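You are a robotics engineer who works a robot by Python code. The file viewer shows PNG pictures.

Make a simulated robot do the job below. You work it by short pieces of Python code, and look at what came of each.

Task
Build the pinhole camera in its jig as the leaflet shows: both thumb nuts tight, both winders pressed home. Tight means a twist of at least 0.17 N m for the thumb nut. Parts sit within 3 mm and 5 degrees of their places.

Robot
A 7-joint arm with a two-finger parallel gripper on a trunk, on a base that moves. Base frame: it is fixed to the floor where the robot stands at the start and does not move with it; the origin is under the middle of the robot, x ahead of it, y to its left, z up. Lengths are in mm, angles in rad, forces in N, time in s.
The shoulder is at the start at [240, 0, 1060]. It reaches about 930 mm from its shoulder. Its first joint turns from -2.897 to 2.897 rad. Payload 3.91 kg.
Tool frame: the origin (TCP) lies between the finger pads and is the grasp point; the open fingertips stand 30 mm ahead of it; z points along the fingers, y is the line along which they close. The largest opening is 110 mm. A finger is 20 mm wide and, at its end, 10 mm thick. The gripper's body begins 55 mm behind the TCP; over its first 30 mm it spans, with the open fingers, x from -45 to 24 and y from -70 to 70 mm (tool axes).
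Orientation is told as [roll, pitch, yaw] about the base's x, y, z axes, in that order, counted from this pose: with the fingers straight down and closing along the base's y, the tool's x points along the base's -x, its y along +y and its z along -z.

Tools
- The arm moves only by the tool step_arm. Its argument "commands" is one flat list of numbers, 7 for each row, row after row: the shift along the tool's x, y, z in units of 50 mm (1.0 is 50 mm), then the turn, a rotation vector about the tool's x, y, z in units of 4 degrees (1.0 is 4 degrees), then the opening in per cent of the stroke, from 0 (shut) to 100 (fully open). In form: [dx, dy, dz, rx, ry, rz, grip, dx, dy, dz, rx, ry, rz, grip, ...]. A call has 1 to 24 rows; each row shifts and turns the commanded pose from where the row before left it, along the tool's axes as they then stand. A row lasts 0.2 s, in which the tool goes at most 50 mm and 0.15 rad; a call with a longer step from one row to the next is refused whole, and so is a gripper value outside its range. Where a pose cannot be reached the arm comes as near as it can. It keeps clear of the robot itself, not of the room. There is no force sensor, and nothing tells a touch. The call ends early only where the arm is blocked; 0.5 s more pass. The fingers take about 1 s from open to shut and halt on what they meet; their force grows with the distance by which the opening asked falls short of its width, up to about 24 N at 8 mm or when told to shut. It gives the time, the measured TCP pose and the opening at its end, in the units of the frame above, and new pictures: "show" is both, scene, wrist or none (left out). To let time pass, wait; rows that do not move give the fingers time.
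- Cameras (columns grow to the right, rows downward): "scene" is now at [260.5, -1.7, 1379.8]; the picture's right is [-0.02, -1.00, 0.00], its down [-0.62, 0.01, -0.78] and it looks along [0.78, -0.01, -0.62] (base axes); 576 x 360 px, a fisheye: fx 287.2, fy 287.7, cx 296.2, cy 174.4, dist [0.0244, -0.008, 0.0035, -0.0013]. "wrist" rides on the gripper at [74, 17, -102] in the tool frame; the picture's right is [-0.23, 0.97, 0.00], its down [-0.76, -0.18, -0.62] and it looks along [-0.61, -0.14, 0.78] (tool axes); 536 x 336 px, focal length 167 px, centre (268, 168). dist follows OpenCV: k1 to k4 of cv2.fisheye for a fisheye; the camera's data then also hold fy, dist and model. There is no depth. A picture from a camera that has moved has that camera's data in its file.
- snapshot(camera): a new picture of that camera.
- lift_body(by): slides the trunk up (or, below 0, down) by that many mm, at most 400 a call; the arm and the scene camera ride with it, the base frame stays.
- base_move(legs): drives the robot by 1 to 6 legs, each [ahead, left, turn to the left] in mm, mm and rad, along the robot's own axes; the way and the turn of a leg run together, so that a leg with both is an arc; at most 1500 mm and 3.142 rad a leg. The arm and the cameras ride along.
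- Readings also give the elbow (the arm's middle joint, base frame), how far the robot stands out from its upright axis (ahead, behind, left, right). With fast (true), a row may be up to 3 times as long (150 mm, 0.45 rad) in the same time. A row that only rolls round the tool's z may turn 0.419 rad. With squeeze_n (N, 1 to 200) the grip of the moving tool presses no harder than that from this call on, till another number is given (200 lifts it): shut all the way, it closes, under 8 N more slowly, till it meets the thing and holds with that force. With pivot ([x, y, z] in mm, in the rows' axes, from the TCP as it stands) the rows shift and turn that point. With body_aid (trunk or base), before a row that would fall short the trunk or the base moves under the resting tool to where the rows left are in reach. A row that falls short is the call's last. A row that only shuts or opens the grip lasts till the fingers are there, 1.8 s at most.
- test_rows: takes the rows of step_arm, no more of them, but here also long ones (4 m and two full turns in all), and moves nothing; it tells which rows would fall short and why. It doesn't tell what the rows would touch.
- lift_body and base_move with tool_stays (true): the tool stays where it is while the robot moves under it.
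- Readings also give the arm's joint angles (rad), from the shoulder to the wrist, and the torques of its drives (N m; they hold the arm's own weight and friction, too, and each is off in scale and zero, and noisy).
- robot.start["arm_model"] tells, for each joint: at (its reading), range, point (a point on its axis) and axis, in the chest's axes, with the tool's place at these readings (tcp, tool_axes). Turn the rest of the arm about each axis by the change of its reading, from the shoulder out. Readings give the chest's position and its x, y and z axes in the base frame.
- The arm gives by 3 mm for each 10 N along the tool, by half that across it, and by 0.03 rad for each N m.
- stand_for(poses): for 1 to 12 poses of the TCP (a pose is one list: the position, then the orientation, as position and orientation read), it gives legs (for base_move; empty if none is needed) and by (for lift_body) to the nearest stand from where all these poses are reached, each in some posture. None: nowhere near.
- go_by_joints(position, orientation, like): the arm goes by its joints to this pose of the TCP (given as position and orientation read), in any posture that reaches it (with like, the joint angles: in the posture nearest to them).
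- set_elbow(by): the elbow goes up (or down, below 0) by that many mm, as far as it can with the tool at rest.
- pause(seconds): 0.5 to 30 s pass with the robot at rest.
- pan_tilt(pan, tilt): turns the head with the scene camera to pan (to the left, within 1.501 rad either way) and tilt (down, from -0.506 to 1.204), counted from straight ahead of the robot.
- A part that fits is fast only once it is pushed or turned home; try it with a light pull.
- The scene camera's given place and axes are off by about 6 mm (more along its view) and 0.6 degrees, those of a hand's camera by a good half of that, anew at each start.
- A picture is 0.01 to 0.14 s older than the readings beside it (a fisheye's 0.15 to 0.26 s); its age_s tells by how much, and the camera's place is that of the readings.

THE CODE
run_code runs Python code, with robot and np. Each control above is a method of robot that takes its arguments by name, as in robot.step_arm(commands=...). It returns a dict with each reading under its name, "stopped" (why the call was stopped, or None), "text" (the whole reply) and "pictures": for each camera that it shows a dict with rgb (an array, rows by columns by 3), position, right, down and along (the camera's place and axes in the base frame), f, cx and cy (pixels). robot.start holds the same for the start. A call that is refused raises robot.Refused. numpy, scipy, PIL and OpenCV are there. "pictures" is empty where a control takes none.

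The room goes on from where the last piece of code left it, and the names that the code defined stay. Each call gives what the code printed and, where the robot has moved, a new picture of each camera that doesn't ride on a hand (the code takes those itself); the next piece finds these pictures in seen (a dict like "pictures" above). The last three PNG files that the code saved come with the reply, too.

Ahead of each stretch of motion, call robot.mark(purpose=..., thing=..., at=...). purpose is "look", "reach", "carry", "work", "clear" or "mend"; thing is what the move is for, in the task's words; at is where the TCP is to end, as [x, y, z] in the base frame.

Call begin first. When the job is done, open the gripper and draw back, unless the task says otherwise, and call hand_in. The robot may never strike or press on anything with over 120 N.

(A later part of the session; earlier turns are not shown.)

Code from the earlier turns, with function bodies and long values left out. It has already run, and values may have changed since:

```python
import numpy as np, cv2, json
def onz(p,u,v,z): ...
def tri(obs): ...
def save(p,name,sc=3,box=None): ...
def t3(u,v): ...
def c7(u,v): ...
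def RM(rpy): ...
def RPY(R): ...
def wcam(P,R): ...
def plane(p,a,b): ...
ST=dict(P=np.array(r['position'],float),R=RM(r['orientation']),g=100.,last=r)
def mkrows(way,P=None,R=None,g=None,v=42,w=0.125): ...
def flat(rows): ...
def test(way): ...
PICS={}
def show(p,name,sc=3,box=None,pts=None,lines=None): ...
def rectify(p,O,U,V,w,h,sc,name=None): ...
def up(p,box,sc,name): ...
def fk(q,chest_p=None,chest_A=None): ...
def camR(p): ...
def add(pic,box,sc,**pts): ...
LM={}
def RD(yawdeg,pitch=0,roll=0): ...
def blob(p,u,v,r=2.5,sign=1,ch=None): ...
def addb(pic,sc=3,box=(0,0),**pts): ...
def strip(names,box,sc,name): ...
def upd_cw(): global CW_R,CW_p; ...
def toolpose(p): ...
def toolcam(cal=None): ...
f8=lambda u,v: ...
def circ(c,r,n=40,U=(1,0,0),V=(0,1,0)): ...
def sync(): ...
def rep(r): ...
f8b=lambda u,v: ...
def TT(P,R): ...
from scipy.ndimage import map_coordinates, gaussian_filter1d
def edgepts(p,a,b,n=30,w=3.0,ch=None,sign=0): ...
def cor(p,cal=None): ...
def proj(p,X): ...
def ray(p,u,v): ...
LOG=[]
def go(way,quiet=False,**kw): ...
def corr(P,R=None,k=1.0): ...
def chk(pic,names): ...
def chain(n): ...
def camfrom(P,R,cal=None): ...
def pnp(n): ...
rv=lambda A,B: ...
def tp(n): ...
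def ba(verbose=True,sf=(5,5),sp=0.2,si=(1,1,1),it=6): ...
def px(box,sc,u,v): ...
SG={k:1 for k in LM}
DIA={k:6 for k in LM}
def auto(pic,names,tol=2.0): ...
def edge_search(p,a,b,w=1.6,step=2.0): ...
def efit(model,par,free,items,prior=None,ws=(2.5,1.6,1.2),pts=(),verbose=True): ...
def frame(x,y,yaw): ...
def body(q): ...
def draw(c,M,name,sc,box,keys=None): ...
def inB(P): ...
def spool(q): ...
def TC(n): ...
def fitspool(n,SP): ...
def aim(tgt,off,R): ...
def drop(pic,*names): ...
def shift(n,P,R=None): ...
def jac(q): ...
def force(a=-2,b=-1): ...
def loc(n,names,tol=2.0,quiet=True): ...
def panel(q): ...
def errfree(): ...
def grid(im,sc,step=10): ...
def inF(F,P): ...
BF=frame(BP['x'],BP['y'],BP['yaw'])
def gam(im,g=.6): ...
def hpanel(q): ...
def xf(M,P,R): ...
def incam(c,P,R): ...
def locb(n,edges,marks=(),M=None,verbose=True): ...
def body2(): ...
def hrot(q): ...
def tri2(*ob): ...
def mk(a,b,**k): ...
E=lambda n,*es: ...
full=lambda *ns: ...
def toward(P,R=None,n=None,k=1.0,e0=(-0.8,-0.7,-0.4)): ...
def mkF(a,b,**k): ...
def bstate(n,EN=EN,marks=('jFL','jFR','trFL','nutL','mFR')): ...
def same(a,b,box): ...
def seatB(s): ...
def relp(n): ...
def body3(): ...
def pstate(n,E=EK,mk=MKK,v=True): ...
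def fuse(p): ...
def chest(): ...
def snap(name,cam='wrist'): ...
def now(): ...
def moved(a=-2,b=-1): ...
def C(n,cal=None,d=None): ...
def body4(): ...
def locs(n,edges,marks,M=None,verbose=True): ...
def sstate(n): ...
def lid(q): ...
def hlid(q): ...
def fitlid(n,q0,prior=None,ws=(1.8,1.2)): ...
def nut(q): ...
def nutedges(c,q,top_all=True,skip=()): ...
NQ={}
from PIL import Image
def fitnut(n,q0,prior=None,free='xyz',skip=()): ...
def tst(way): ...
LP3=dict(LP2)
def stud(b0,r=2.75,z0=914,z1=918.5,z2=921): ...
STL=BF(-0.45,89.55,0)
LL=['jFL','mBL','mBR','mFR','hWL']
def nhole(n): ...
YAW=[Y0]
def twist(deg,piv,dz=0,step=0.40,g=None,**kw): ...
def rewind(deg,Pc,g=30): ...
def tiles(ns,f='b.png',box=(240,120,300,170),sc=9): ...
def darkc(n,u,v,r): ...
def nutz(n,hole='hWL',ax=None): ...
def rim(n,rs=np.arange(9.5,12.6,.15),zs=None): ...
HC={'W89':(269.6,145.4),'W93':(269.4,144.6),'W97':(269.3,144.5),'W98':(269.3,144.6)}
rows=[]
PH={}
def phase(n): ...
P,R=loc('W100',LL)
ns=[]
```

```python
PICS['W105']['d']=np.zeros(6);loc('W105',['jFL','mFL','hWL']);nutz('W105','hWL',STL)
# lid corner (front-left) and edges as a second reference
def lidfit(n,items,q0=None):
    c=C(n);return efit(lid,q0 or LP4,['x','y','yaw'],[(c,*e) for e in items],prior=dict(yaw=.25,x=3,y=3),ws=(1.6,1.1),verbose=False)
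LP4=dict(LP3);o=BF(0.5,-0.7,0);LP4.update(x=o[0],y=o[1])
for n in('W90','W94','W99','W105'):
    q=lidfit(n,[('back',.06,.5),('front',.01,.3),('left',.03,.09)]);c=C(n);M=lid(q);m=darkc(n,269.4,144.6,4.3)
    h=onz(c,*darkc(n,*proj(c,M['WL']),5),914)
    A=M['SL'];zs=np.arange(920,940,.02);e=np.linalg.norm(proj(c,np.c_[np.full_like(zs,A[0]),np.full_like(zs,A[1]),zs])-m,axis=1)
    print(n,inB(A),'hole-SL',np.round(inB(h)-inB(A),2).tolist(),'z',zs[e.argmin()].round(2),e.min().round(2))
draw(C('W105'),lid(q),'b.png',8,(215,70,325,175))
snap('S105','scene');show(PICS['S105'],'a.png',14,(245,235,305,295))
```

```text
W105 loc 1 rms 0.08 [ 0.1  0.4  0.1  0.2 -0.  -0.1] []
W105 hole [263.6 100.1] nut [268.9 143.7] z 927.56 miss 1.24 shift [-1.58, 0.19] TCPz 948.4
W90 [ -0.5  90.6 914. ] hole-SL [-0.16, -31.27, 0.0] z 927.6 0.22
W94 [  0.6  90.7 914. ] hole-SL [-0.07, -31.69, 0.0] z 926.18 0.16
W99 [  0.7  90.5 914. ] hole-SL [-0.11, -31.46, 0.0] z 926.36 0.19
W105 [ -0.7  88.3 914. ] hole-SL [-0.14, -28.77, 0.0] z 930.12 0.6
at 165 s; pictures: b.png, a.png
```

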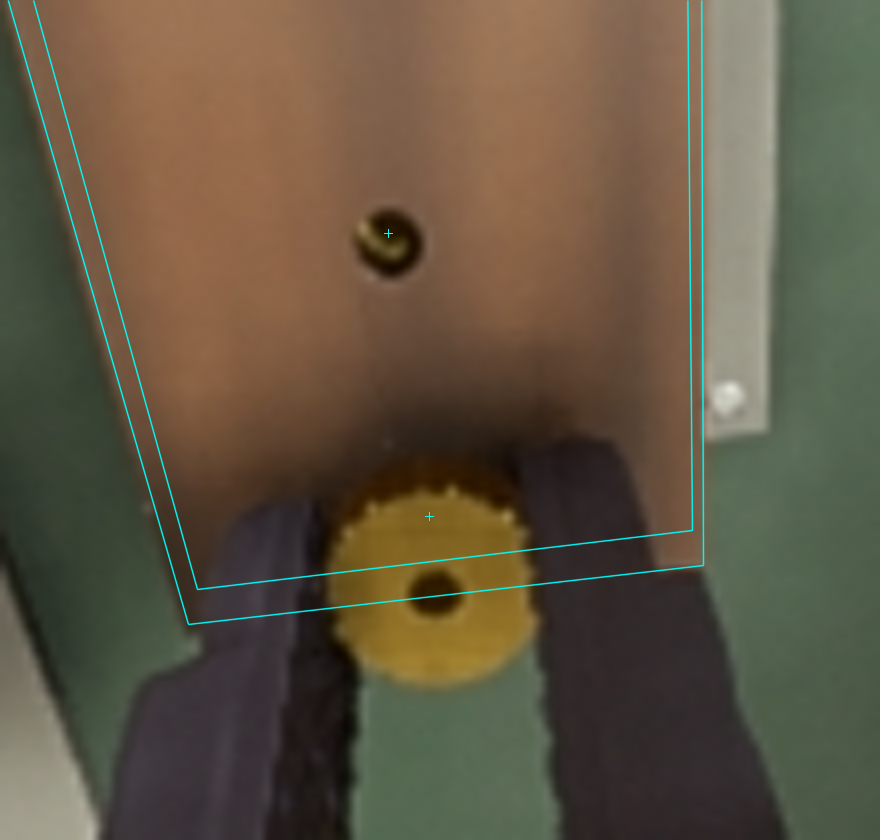

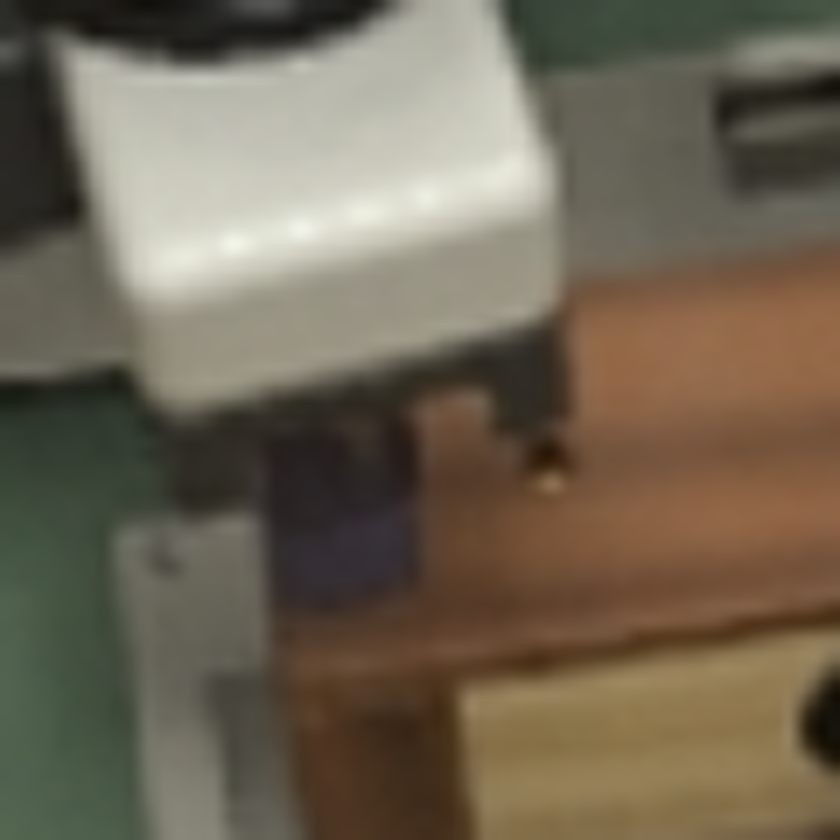

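```python
robot.mark(purpose='work',thing='thumb nut',at=[STL[0],STL[1],948])
rewind(315,BF(-0.9,88.8,948.7))
snap('W106');P,R=loc('W106',LL);print(inB(P));nutz('W106','hWL',STL);print(phase('W106'))
go([dict(g=0,n=1)])
ns=[]
for i,a in enumerate((67.5,82.5,82.5,82.5)):
    r=twist(a,[0.,0.,0],dz=0.12)
    n='W1%02d'%(7+i);snap(n);ns.append(n);print(YAW,phase(n))
    if r['joint torques'][6]>0.17 or r['stopped']: break
tiles(ns,sc=6)
```

```text
t 169.1 pos [768.9  51.9 948.7] err [0.7 0.5 0. ] rot err [-4.4  1.6 -0.8] gap 32.8 
   q [1.037, 1.602, -1.293, 2.403, -1.342, 1.737, -2.801] tau [-0.25, 11.87, 6.58, -1.38, -0.22, -0.03, 0.06]
W106 loc 4 rms 0.26 [ 0.3  0.5 -0.1  1.2  0.6  2.1] [('hWL', [-0.5, -0.0])]
[  0.2  89.7 948.7]
W106 hole [239.4 116.4] nut [269.9 144.3] z 928.04 miss 0.27 shift [-0.38, 0.22] TCPz 948.7
(np.float64(6.7), np.float64(7.9))
t 170.3 pos [768.6  52.1 948.7] err [ 0.3  0.7 -0. ] rot err [-3.9  1.6 -0.3] gap 20.1 
   q [1.037, 1.602, -1.293, 2.405, -1.342, 1.737, -2.8] tau [-0.51, 12.03, 6.77, -1.79, -0.13, 0.06, 0.04]
t 171.5 pos [768.  52. 948.] err [-0.2  0.6 -0.6] rot err [-0.2 -1.1 -0.3] gap 20.1 
   q [1.073, 1.723, -1.339, 2.409, -1.299, 1.611, -1.653] tau [-0.05, 12.13, 6.86, -2.18, -0.18, 0.07, 0.06]
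[-7.0] (np.float64(2.8), np.float64(7.3))
t 172.8 pos [768.2  52.1 948.3] err [-0.1  0.7 -0.2] rot err [ 2.8  1.1 -1.4] gap 20.1 
   q [1.107, 1.881, -1.401, 2.409, -1.237, 1.449, -0.264] tau [0.54, 11.85, 6.09, -3.13, -0.22, 0.91, 0.08]
[-89.5] (np.float64(0.7), np.float64(0.4))
t 174.0 pos [767.4  51.2 948.3] err [-0.9 -0.2 -0. ] rot err [ 3.  -2.5  5.7] gap 20.1 
   q [1.112, 1.888, -1.401, 2.414, -1.237, 1.442, 1.169] tau [-0.66, 11.29, 6.31, -2.63, 0.43, -0.03, 0.22]
[-172.0] (np.float64(0.2), np.float64(12.6))
at 174 s; pictures: scene, b.png
```

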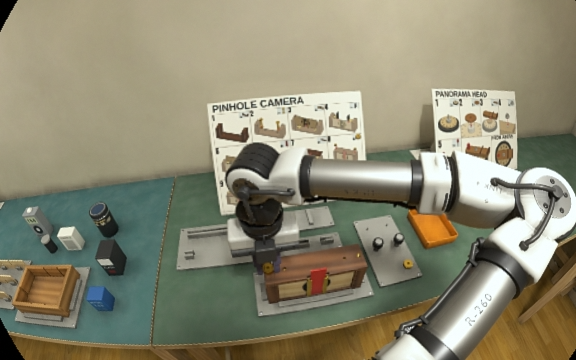

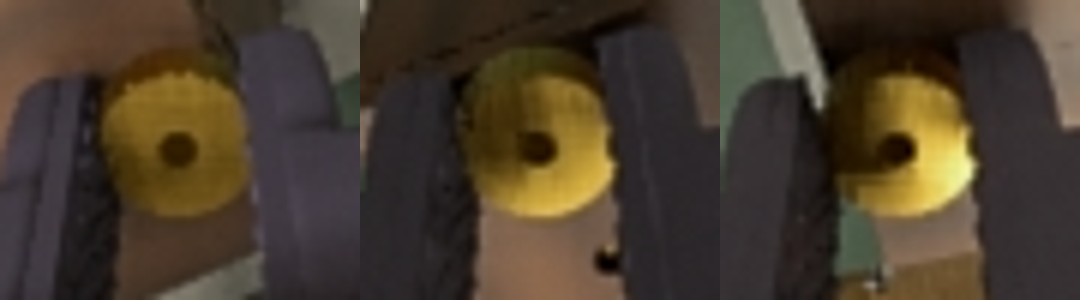

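```python
robot.mark(purpose='work',thing='thumb nut',at=[STL[0],STL[1],948])
r=twist(14,[0,0,0],step=0.125,squeeze_n=200)
snap('W110');tiles(['W109','W110'],sc=9)
print(r['text'])
```

```text
t 174.8 pos [767.9  51.  948.4] err [-0.4 -0.4  0. ] rot err [ 2.5 -0.5  2.8] gap 19.9 
   q [1.107, 1.866, -1.393, 2.41, -1.243, 1.466, 1.421] tau [-0.07, 11.38, 6.38, -2.34, -0.02, -0.11, 0.24]
clock: 174.8
position: [768.3, 50.1, 948.3]
orientation: [-0.002, 0.003, 3.039]
finger_gap: 19.9
joint angles: [1.107, 1.866, -1.393, 2.41, -1.243, 1.466, 1.421]
joint torques: [-0.07, 11.38, 6.38, -2.34, -0.02, -0.11, 0.24]
elbow: [645.5, -288.9, 1176.9]
joints allow a turn about the tool's z of: [1.571, -4.538]
trunk travel left (down, up): [-582.0, 101.0]
robot x, y, heading: [223.3, 1.9, 0.008]
stands out: [647.0, 340.0, 340.0, 360.0]
chest position: [361.1, 0.3, 1067.4]
chest axes: [[1.0, 0.0053, -0.0002], [-0.0053, 1.0, 0.0001], [0.0002, -0.0001, 1.0]]
head pan, tilt: [-0.019, 0.672]
at 175 s; pictures: scene, b.png
```

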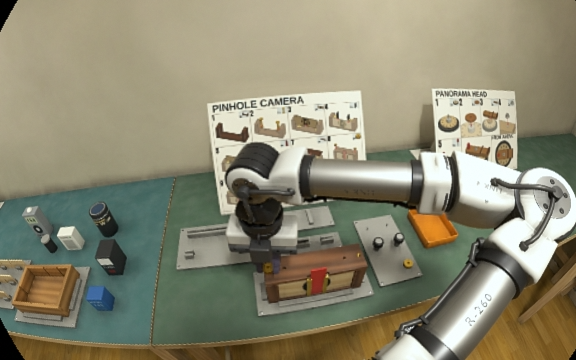

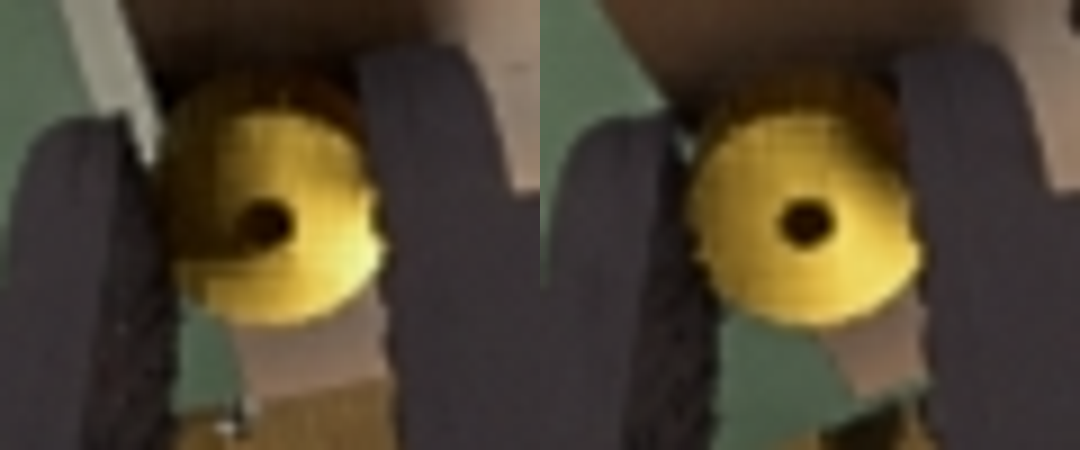

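```python
robot.mark(purpose='work',thing='thumb nut',at=[STL[0],STL[1],948])
r=twist(30,[0,0,0],step=0.18)
snap('W111');tiles(['W110','W111'],sc=9);print(YAW,phase('W111'))
print('idle tau7',np.mean([l['tau'][6] for l in LOG[:-3]]),np.std([l['tau'][6] for l in LOG[:-3]]))
```

```text
t 175.7 pos [768.   51.9 948.3] err [-0.3  0.5 -0. ] rot err [ 3.4 -1.1  5.5] gap 19.9 
   q [1.107, 1.873, -1.395, 2.41, -1.241, 1.457, 1.941] tau [-0.65, 11.04, 6.48, -2.22, 0.22, -0.36, 0.25]
[-216.0] (np.float64(2.0), np.float64(6.7))
idle tau7 0.04276785714285714 0.035385878474444625
at 176 s; pictures: scene, b.png
```

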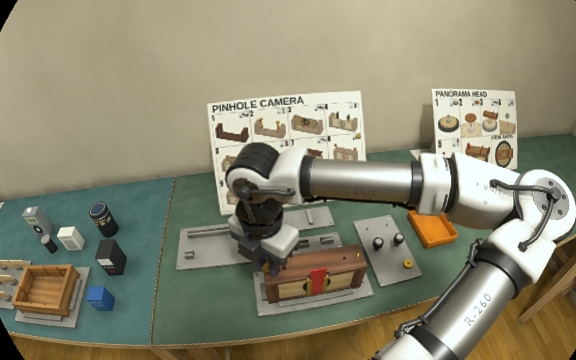

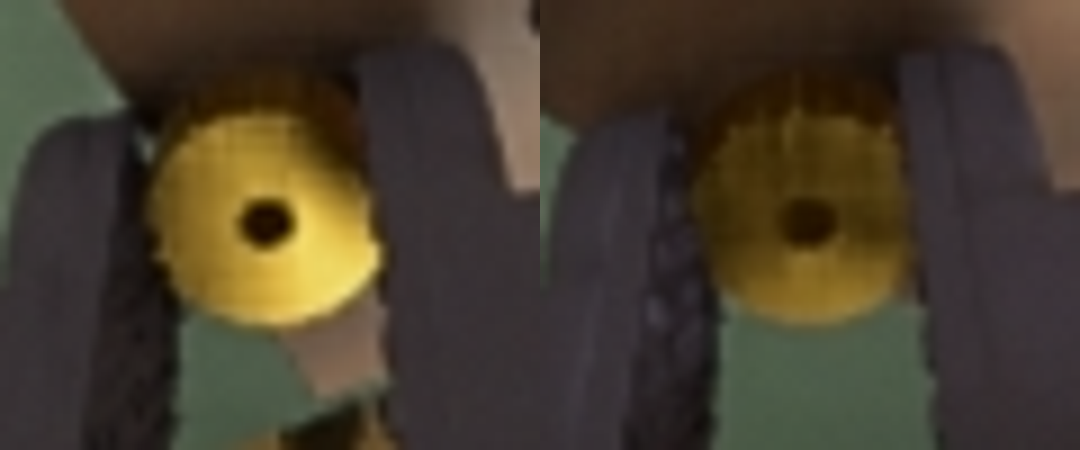

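```python
robot.mark(purpose='work',thing='thumb nut',at=[STL[0],STL[1],948])
r=twist(52.5,[0,0,0],step=0.24)
snap('W112');tiles(['W111','W112'],sc=9);print(YAW,phase('W112'))
```

```text
t 177.0 pos [768.3  51.8 948. ] err [ 0.1  0.5 -0.3] rot err [ 2.  -0.7 10.1] gap 19.9 
   q [1.115, 1.932, -1.421, 2.41, -1.22, 1.398, 2.833] tau [-0.04, 11.24, 5.95, -1.74, 0.47, 0.05, 0.35]
[-268.5] (np.float64(8.2), np.float64(3.9))
at 177 s; pictures: scene, b.png
```

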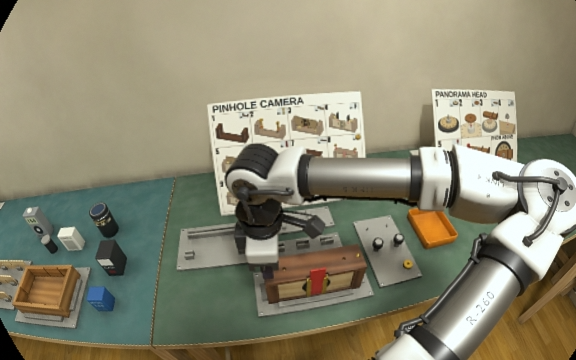

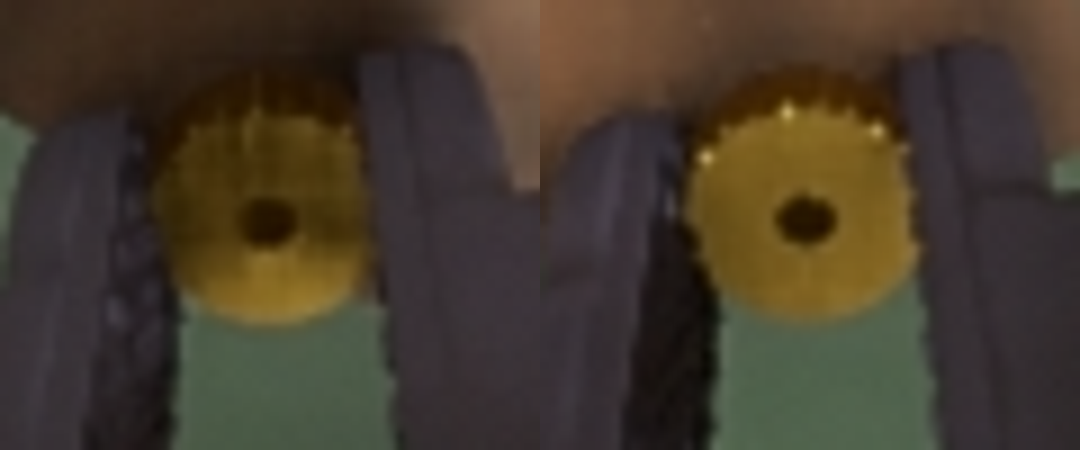

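```python
P0=ST['P'].copy();nR=np.array([NQ['nutR']['x'],NQ['nutR']['y'],0]);Y1=-86
hov=np.array([nR[0],nR[1],884])+[-0.3,-0.5,1.8]
way1=[dict(g=31,n=1),dict(P=P0+[0,0,14],R=RD(-260),n=1),dict(P=P0+[0,0,36],R=RD(-243),n=2)]
way2=[dict(P=BF(2,-60,988),R=RD(-183.5),n=7),dict(P=BF(-2,-170,965),R=RD(-141),n=5),dict(P=hov+[0,0,22],R=RD(-102.5),n=5),dict(P=hov,R=RD(Y1),n=2)]
test(way1+way2)
robot.mark(purpose='clear',thing='thumb nut',at=(P0+[0,0,36]).tolist())
go(way1)
robot.mark(purpose='reach',thing='thumb nut',at=[nR[0],nR[1],863])
go(way2)
snap('W113');snap('S113','scene')
P,R=loc('W113',['jFR','trFL','trFR','nutR','mFR','jBR','wiR']);print(P,rv(R,RD(Y1)))
c=C('W113');q=efit(nut,dict(NQ['nutR']),['x','y'],nutedges(c,NQ['nutR']),ws=(1.8,1.2))
show(PICS['W113'],'b.png',2.5)
show(PICS['S113'],'a.png',6,(250,200,430,320))
```

```text
23 rows every row is in reach
t 178.7 pos [768.6  51.3 984.1] err [ 0.3 -0.1 -0.2] rot err [ 2.7 -2.7  0.8] gap 33.8 
   q [1.119, 1.892, -1.292, 2.374, -1.152, 1.522, 2.395] tau [-0.19, 10.61, 6.37, -3.12, -0.2, -0.05, 0.06]
t 182.8 pos [ 819.5 -262.4  886.4] err [ 1.6 -0.6  0.6] rot err [-1.7  2.   5.3] gap 33.8 
   q [1.637, 1.56, -1.48, 2.004, -1.543, 1.66, -1.274] tau [-0.61, 15.51, 8.44, -0.1, -0.16, -0.03, 0.03]
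W113 loc 3 rms 0.29 [-0.1  0.1  0.1  0.3 -0.1 -0.7] []
[ 819.4 -262.3  886.4] [-1.4  1.9  4.6]
{'x': (818.33, 0.07), 'y': (-261.17, 0.06)}
[('t1', 2, -0.58), ('t2', 2, -0.82), ('t3', 1, -0.77), ('t9', 2, -0.48)] []
at 183 s; pictures: scene, b.png, a.png
```

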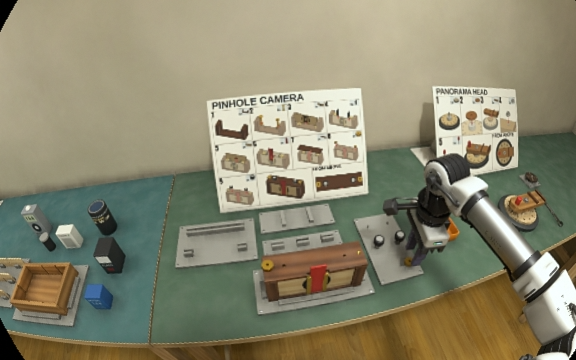

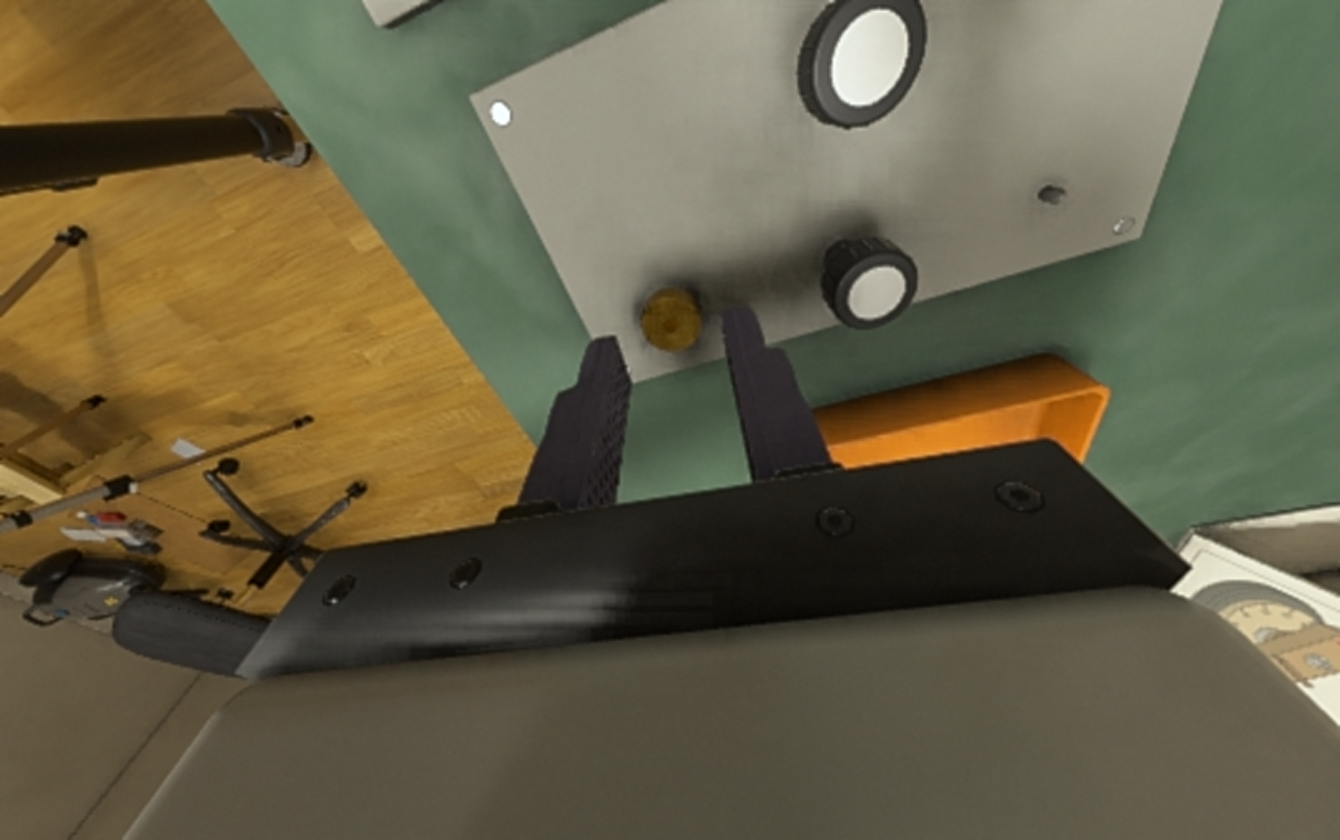

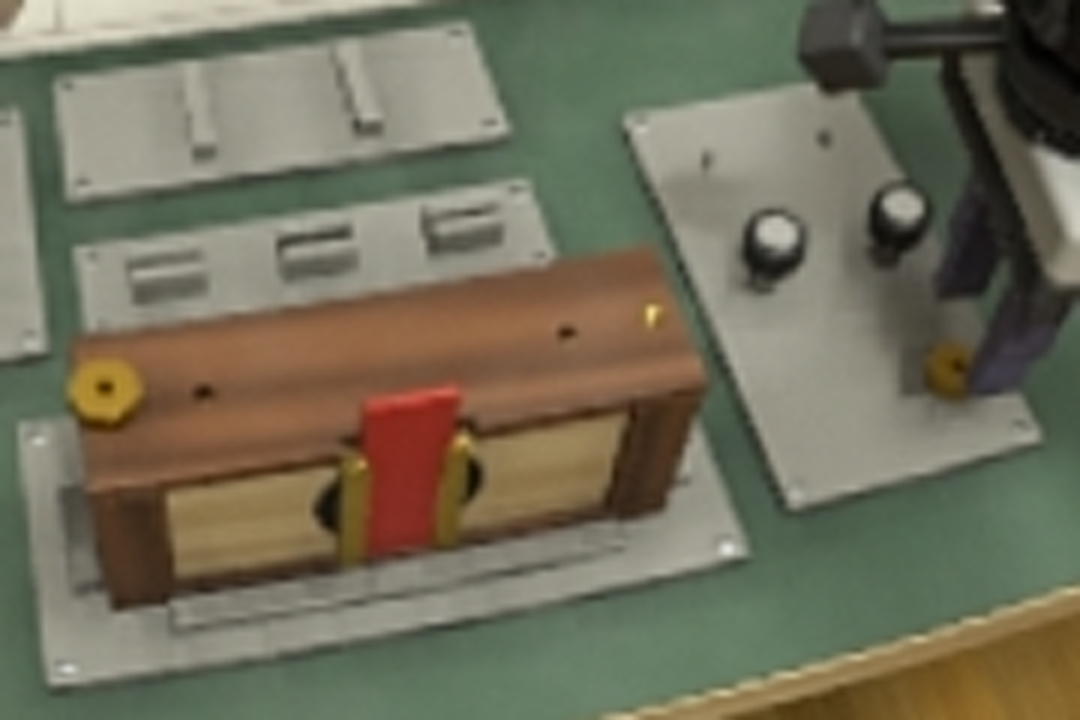

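```python
tg=np.array([818.25,-261.25,862.6])
d=toward(tg,RD(Y1),'W113',k=0.45,e0=(0.6,-0.2,-1.8))
print(d['P']-tg)
robot.mark(purpose='reach',thing='thumb nut',at=tg.tolist())
go([dict(P=d['P']+[0,0,7],R=d['R'],g=28,v=17),dict(P=d['P'],g=28,v=7)])
snap('W114');P,R=loc('W114',['trFL','trFR','wiR','wiL']);print(P,P-tg,rv(R,RD(Y1)))
o=R.T@(np.array([818.25,-261.25,840.2])-P);print(o)
HN=fitnut('W114',dict(x=o[0],y=o[1],z=o[2],r=11.05,h=8.1,s=1.),prior=dict(x=2,y=2,z=.3))
draw(TC('W114'),nut(HN),'b.png',9,(215,100,325,190))
```

```text
[-1.   0.3  0.7]
t 183.7 pos [ 819.1 -261.1  863.6] err [ 1.9 -0.1  0.3] rot err [-2.2  5.2  3.5] gap 30.6 
   q [1.637, 1.536, -1.525, 2.009, -1.583, 1.632, -1.265] tau [-0.5, 14.93, 8.75, -0.16, -0.1, 0.05, 0.07]
W114 loc 3 rms 0.21 [ 0.3 -0.2  0.   0.2 -0.3 -1.6] []
[ 819.4 -261.3  863.6] [ 1.1 -0.1  1. ] [-1.   4.2 -1.1]
[ 0.1 -1.  23.4]
{'x': (0.08, 0.17), 'y': (-0.95, 0.07), 'z': (23.14, 0.31)}
[('t23', 2, 0.73)] []
at 184 s; pictures: scene, b.png
```

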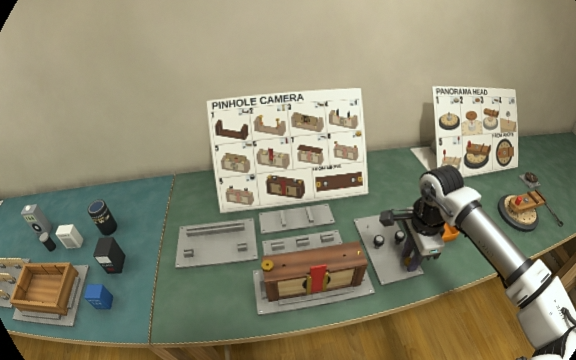

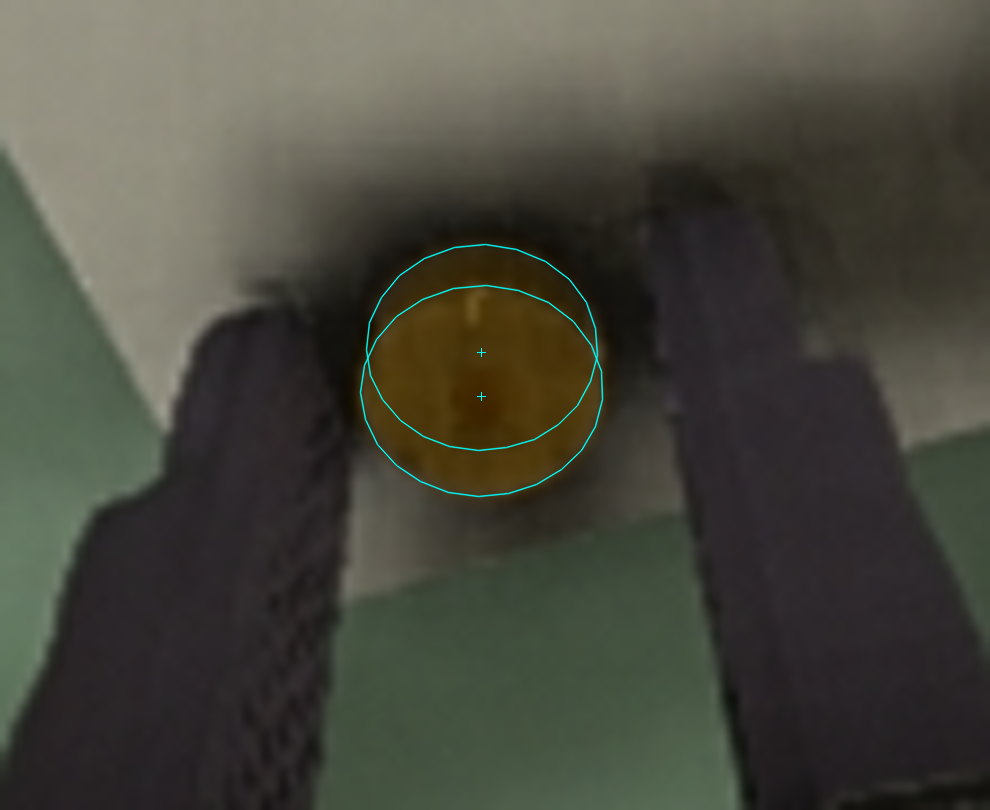

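```python
robot.mark(purpose='reach',thing='thumb nut',at=tg.tolist())
r=go([dict(g=0,n=1)])
assert 19<r['finger_gap']<22.5
LM.pop('nutR')
P0=ST['P'].copy();Y0=25
SRp=BF(-0.2,-89.8,0)
hov=np.array([SRp[0],SRp[1],980])+[-0.3,-0.5,1.2]
way=[dict(P=P0+[0,0,12],R=RD(-82),n=1),dict(P=P0+[0,0,48],R=RD(-65),n=2),dict(P=BF(-3,-190,965),R=RD(-31),n=4),dict(P=BF(-1,-115,990),R=RD(8),n=5),dict(P=hov,R=RD(Y0),n=3)]
test(way)
robot.mark(purpose='carry',thing='thumb nut',at=[SRp[0],SRp[1],952])
go(way)
snap('W115')
P,R=loc('W115',['jFR','jBR','trFL','trFR','mFR','mBR','wiL','wiR']);print(inB(P),rv(R,RD(Y0)))
print(darkc('W115',269.4,144.2,4.3))
draw(C('W115'),{**lid(LP3),**stud(SRp,2.6,914,919.5,922.3)},'b.png',5,(130,20,400,220))
show(PICS['W115'],'c.png',24,(250,108,286,140))
```

```text
t 184.5 pos [ 819.1 -261.1  863.7] err [ 1.9 -0.1  0.4] rot err [-2.2  4.8  3.5] gap 20.7 
   q [1.637, 1.536, -1.525, 2.009, -1.583, 1.632, -1.265] tau [-0.32, 14.83, 8.2, -0.1, -0.12, 0.0, 0.04]
15 rows every row is in reach
t 187.9 pos [ 798.9 -123.5  980.3] err [-0.3  1.5 -0.9] rot err [-3.4  0.3  3.7] gap 20.7 
   q [1.484, 1.689, -1.264, 2.225, -1.288, 1.74, -2.793] tau [0.05, 12.4, 7.47, -2.42, -0.06, 0.11, -0.01]
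W115 loc 7 rms 0.29 [ 0.7  0.3 -0.1  0.2 -0.4  0.1] [('jBR', [-0.1, 0.6]), ('wiL', [0.2, -0.6])]
[  0.1 -88.5 980.3] [-3.2 -0.2  3.8]
[269.2 143.4]
at 188 s; pictures: scene, b.png, c.png
```

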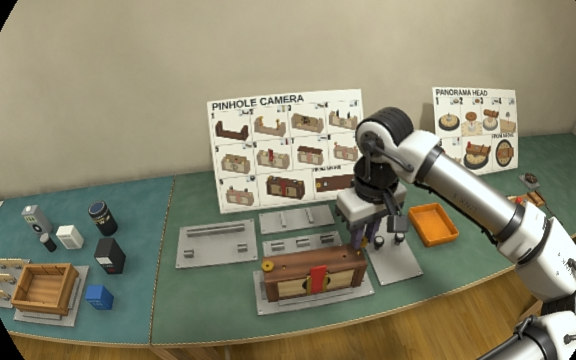

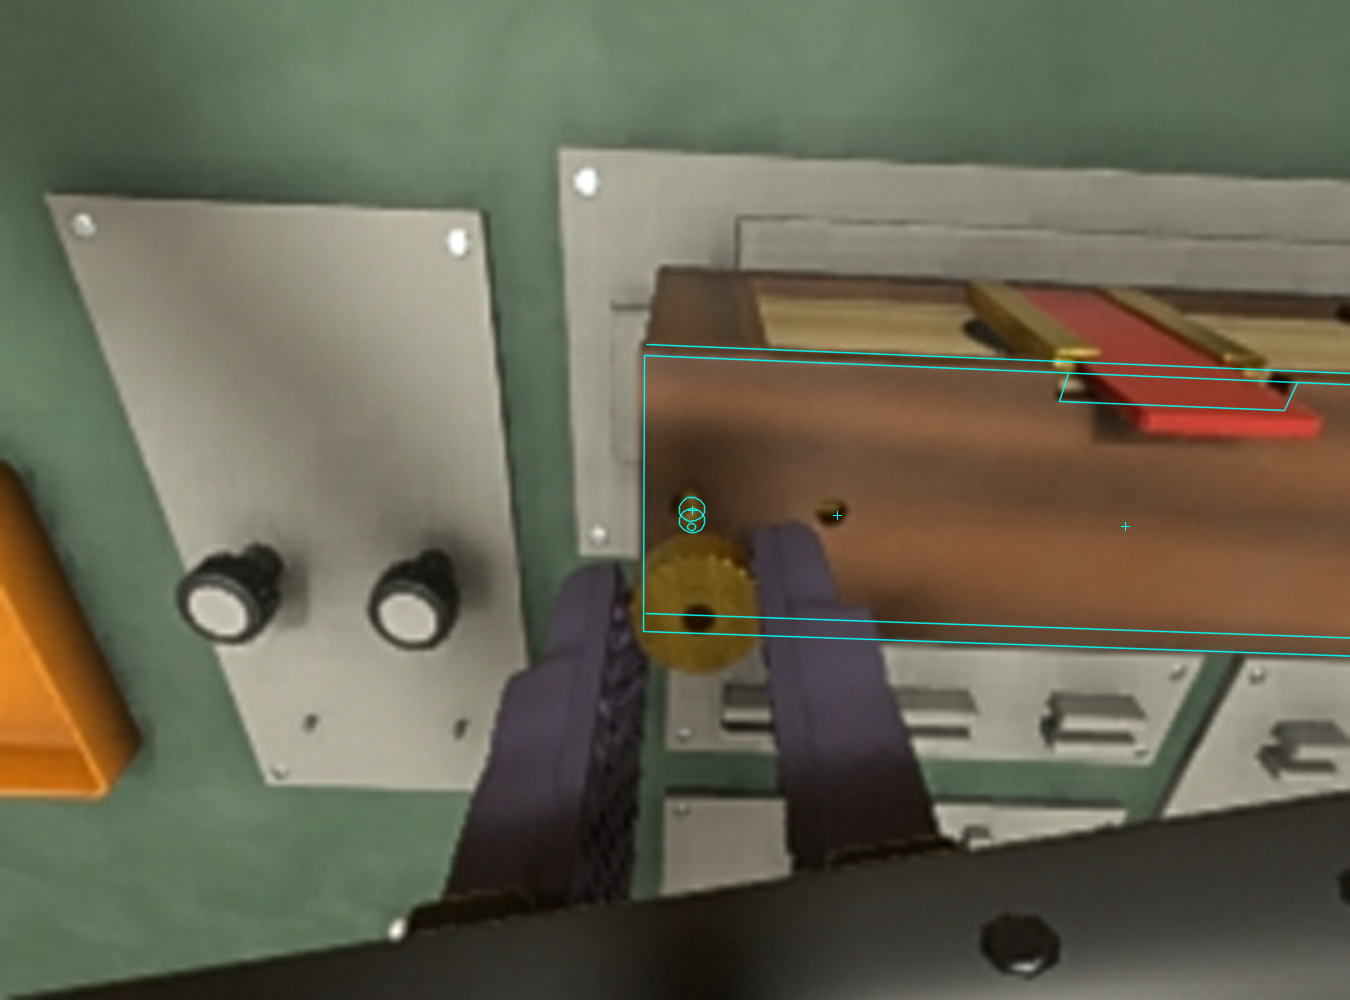

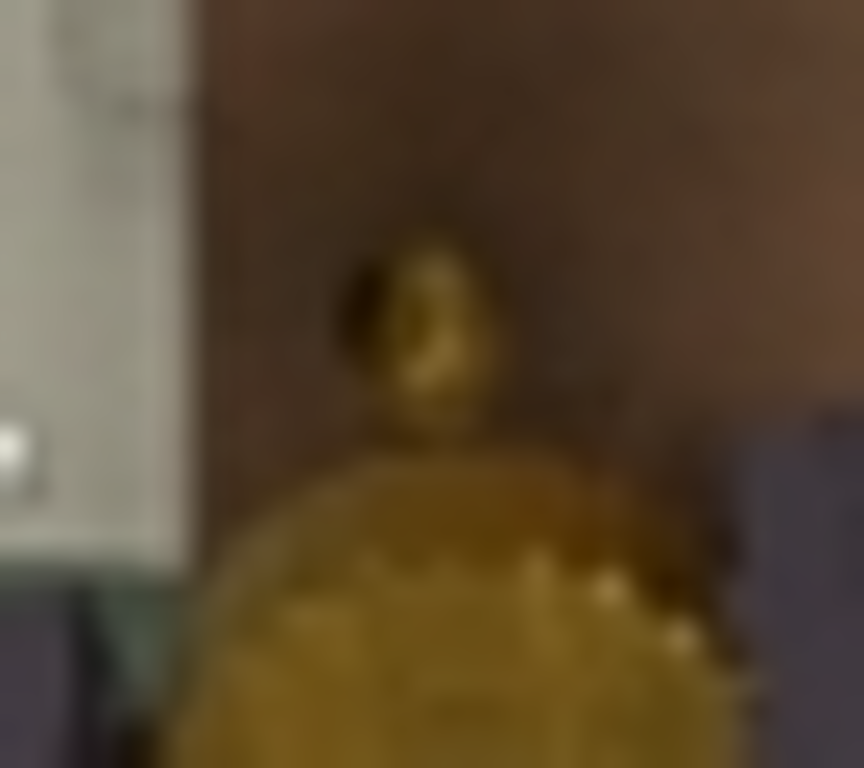

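```python
c=C('W115');bx=(250,108,286,140)
print('far edge',inB(onz(c,*px(bx,24,432,238),914.0)))
print('axis',inB(onz(c,*px(bx,24,436,311),914.0)),inB(onz(c,*px(bx,24,438,366),919.3)))
h=darkc('W115',*proj(c,BF(0,-60.5,914)),4.6);LM['hWR']=onz(c,*h,914.0);DIA['hWR']=6;SG['hWR']=-1;print('WR',inB(LM['hWR']))
o=onz(TC('W115'),*darkc('W115',269.4,143.5,4.3),23.0);print('bore in hand',o, onz(TC('W85'),*darkc('W85',269.4,144.5,4.3),22.6))
off=np.array([o[0],o[1],35.7]);print('bore',inB(P+R@off))
show(PICS['W115'],'c.png',24,(280,105,312,135))
```

```text
far edge [ -4.4 -90.3 914. ]
axis [ -1.2 -90.  914. ] [ -1.1 -89.9 919.3]
WR [ -0.5 -60.8 914. ]
bore in hand [ 0.1  0.  23. ] [-0.7 -0.  22.6]
bore [ -0.1 -88.7 944.6]
at 188 s; pictures: c.png
```

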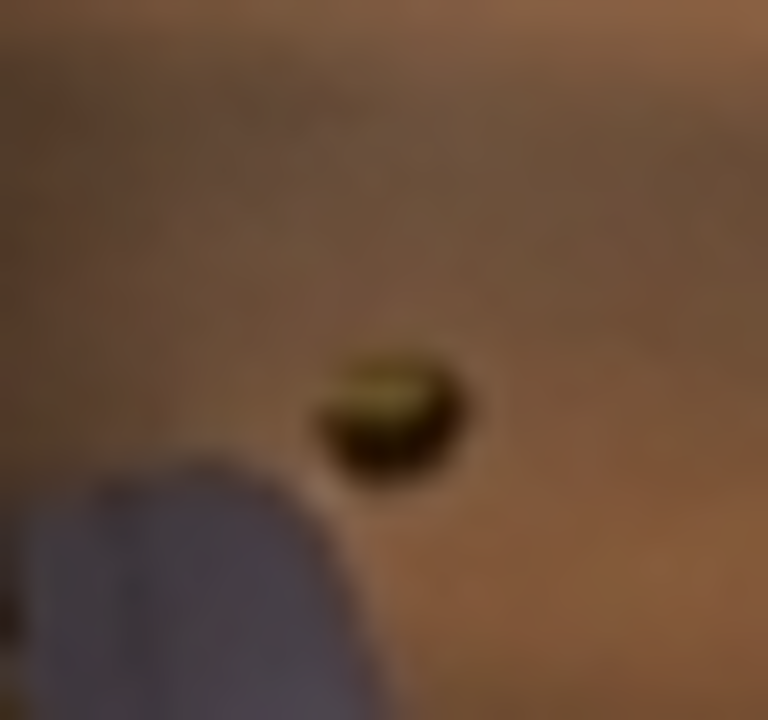

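```python
STR=BF(-1.05,-89.95,0)
tg=aim([STR[0],STR[1],924.5],off,RD(Y0))
d=toward(tg,RD(Y0),'W115',k=0.6,e0=(0.5,0.6,-1.2))
print(inB(tg),d['P']-tg)
robot.mark(purpose='carry',thing='thumb nut',at=[tg[0],tg[1],952])
go([dict(P=d['P']+[0,0,6],R=d['R'],v=15),dict(P=d['P'],v=6)]);moved()
snap('W116')
LR=['jFR','jBR','trFL','trFR','mFR','mBR','wiL','wiR']
P,R=loc('W116',LR);print(inB(P),rv(R,RD(Y0)),'bore',inB(P+R@off))
show(PICS['W116'],'b.png',5,(130,20,400,220))
```

```text
[ -1.  -89.9 960.2] [-0.4 -1.3  1. ]
t 188.7 pos [ 798.9 -124.2  960.7] err [ 0.5  1.8 -0.6] rot err [-3.1 -0.3  4.7] gap 20.7 
   q [1.492, 1.663, -1.307, 2.244, -1.333, 1.717, -2.793] tau [-1.08, 13.17, 7.89, -1.39, 0.01, -0.07, 0.07]
   asked [ -1.   -0.9 -20. ] went [ -0.1  -0.7 -19.7] force [0.1 3.7 1. ] [-0.57, -0.16, -0.07]
W116 loc 8 rms 0.50 [-0.3 -0.5  0.2 -0.1 -0.1 -0.3] [('jBR', [0.3, 1.1]), ('mFR', [-0.5, 0.2]), ('wiL', [0.4, -1.3])]
[ -1.1 -90.  960.9] [-1.4 -0.   1.8] bore [ -1.2 -90.  925.2]
at 189 s; pictures: scene, b.png
```

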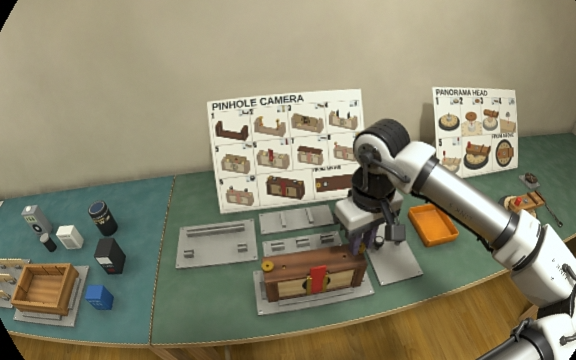

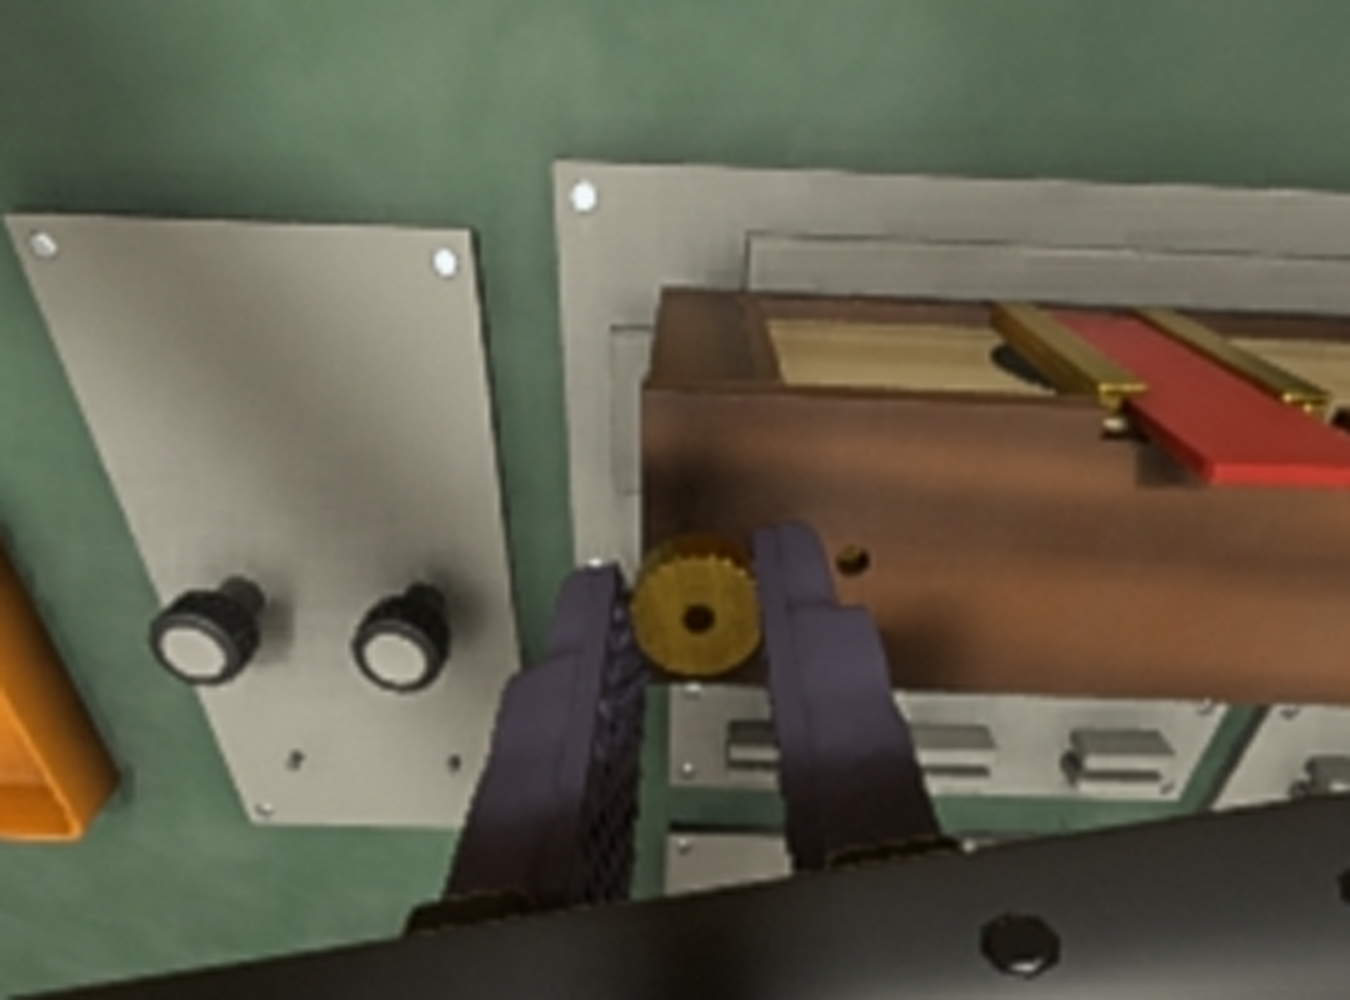

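```python
robot.mark(purpose='carry',thing='thumb nut',at=[tg[0],tg[1],952.5])
go([dict(P=ST['P']+[0,0,-10.2],n=3)]);moved()
snap('W117')
P,R=loc('W117',['jFR','trFL','trFR','mBR','wiR']);print(inB(P),rv(R,RD(Y0)),'bore',inB(P+R@off))
print(darkc('W116',269.4,143.5,4.3),darkc('W117',269.4,143.5,4.3),phase('W117'))
tiles(['W116','W117'])
```

```text
t 189.5 pos [ 799.4 -125.   952.2] err [1.  1.1 1.2] rot err [-3.8  0.1  3.5] gap 20.7 
   q [1.491, 1.653, -1.326, 2.248, -1.353, 1.709, -2.791] tau [-0.84, 11.76, 5.81, -1.39, -0.39, -0.25, 0.04]
   asked [  0.    0.  -10.2] went [ 0.4 -0.8 -8.4] force [ 1.  -1.4 -7.5] [0.1, -0.15, 0.03]
W117 loc 5 rms 0.16 [ 0.2  0.4  0.3 -0.  -0.1  0.6] []
[ -0.2 -89.9 952.6] [-2.   0.3  1.5] bore [ -0.3 -90.  916.9]
[269.2 143.3] [269.2 143.3] (np.float64(5.3), np.float64(9.2))
at 190 s; pictures: scene, b.png
```

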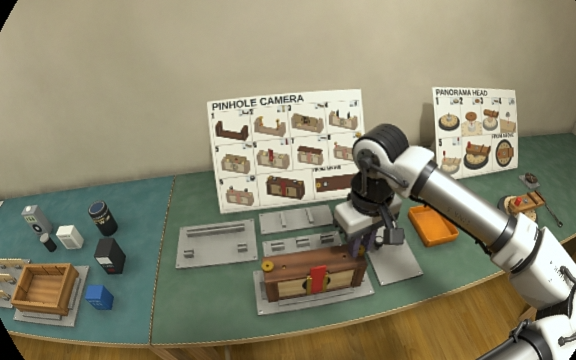

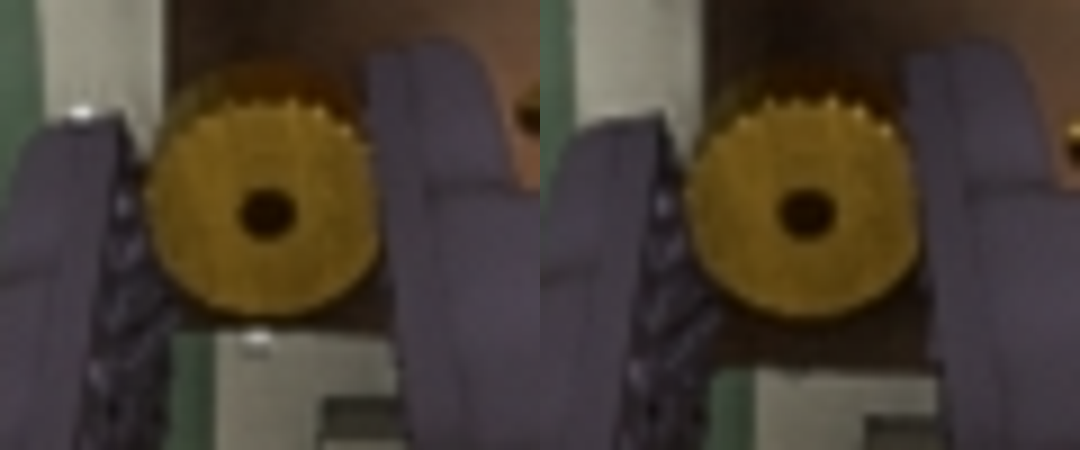

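```python
YAW[0]=Y0
twist(322,[0,0,0],dz=0.4,step=.415,test=True)
robot.mark(purpose='work',thing='thumb nut',at=[tg[0],tg[1],951.5])
r=twist(322,[0,0,0],step=.415,squeeze_n=16)
snap('W118');P,R=loc('W118',['jFR','jBR','trFL','trFR','mFR','mBR','wiR','wiL']);print(inB(P),phase('W118'),darkc('W118',269.4,143.8,4.3))
show(PICS['W118'],'b.png',5,(130,20,400,220))
```

```text
every row is in reach
t 192.8 pos [ 798.5 -125.8  950.8] err [ 0.2  0.2 -0.2] rot err [1.5 2.2 2.4] gap 19.8 
   q [1.546, 1.92, -1.449, 2.246, -1.218, 1.445, 2.747] tau [-0.73, 12.79, 7.72, -3.02, -0.01, 0.25, 0.11]
W118 loc 7 rms 0.68 [ 0.2  0.  -0.6  1.3 -0.4 -0.1] [('jBR', [-0.5, 1.1]), ('mFR', [0.0, 0.7]), ('mBR', [0.1, 0.6]), ('wiR', [0.7, -1.7]), ('wiL', [0.2, -0.5])]
[ -1.2 -91.  950.3] (np.float64(3.8), np.float64(6.4)) [269.3 144.5]
at 193 s; pictures: scene, b.png
```

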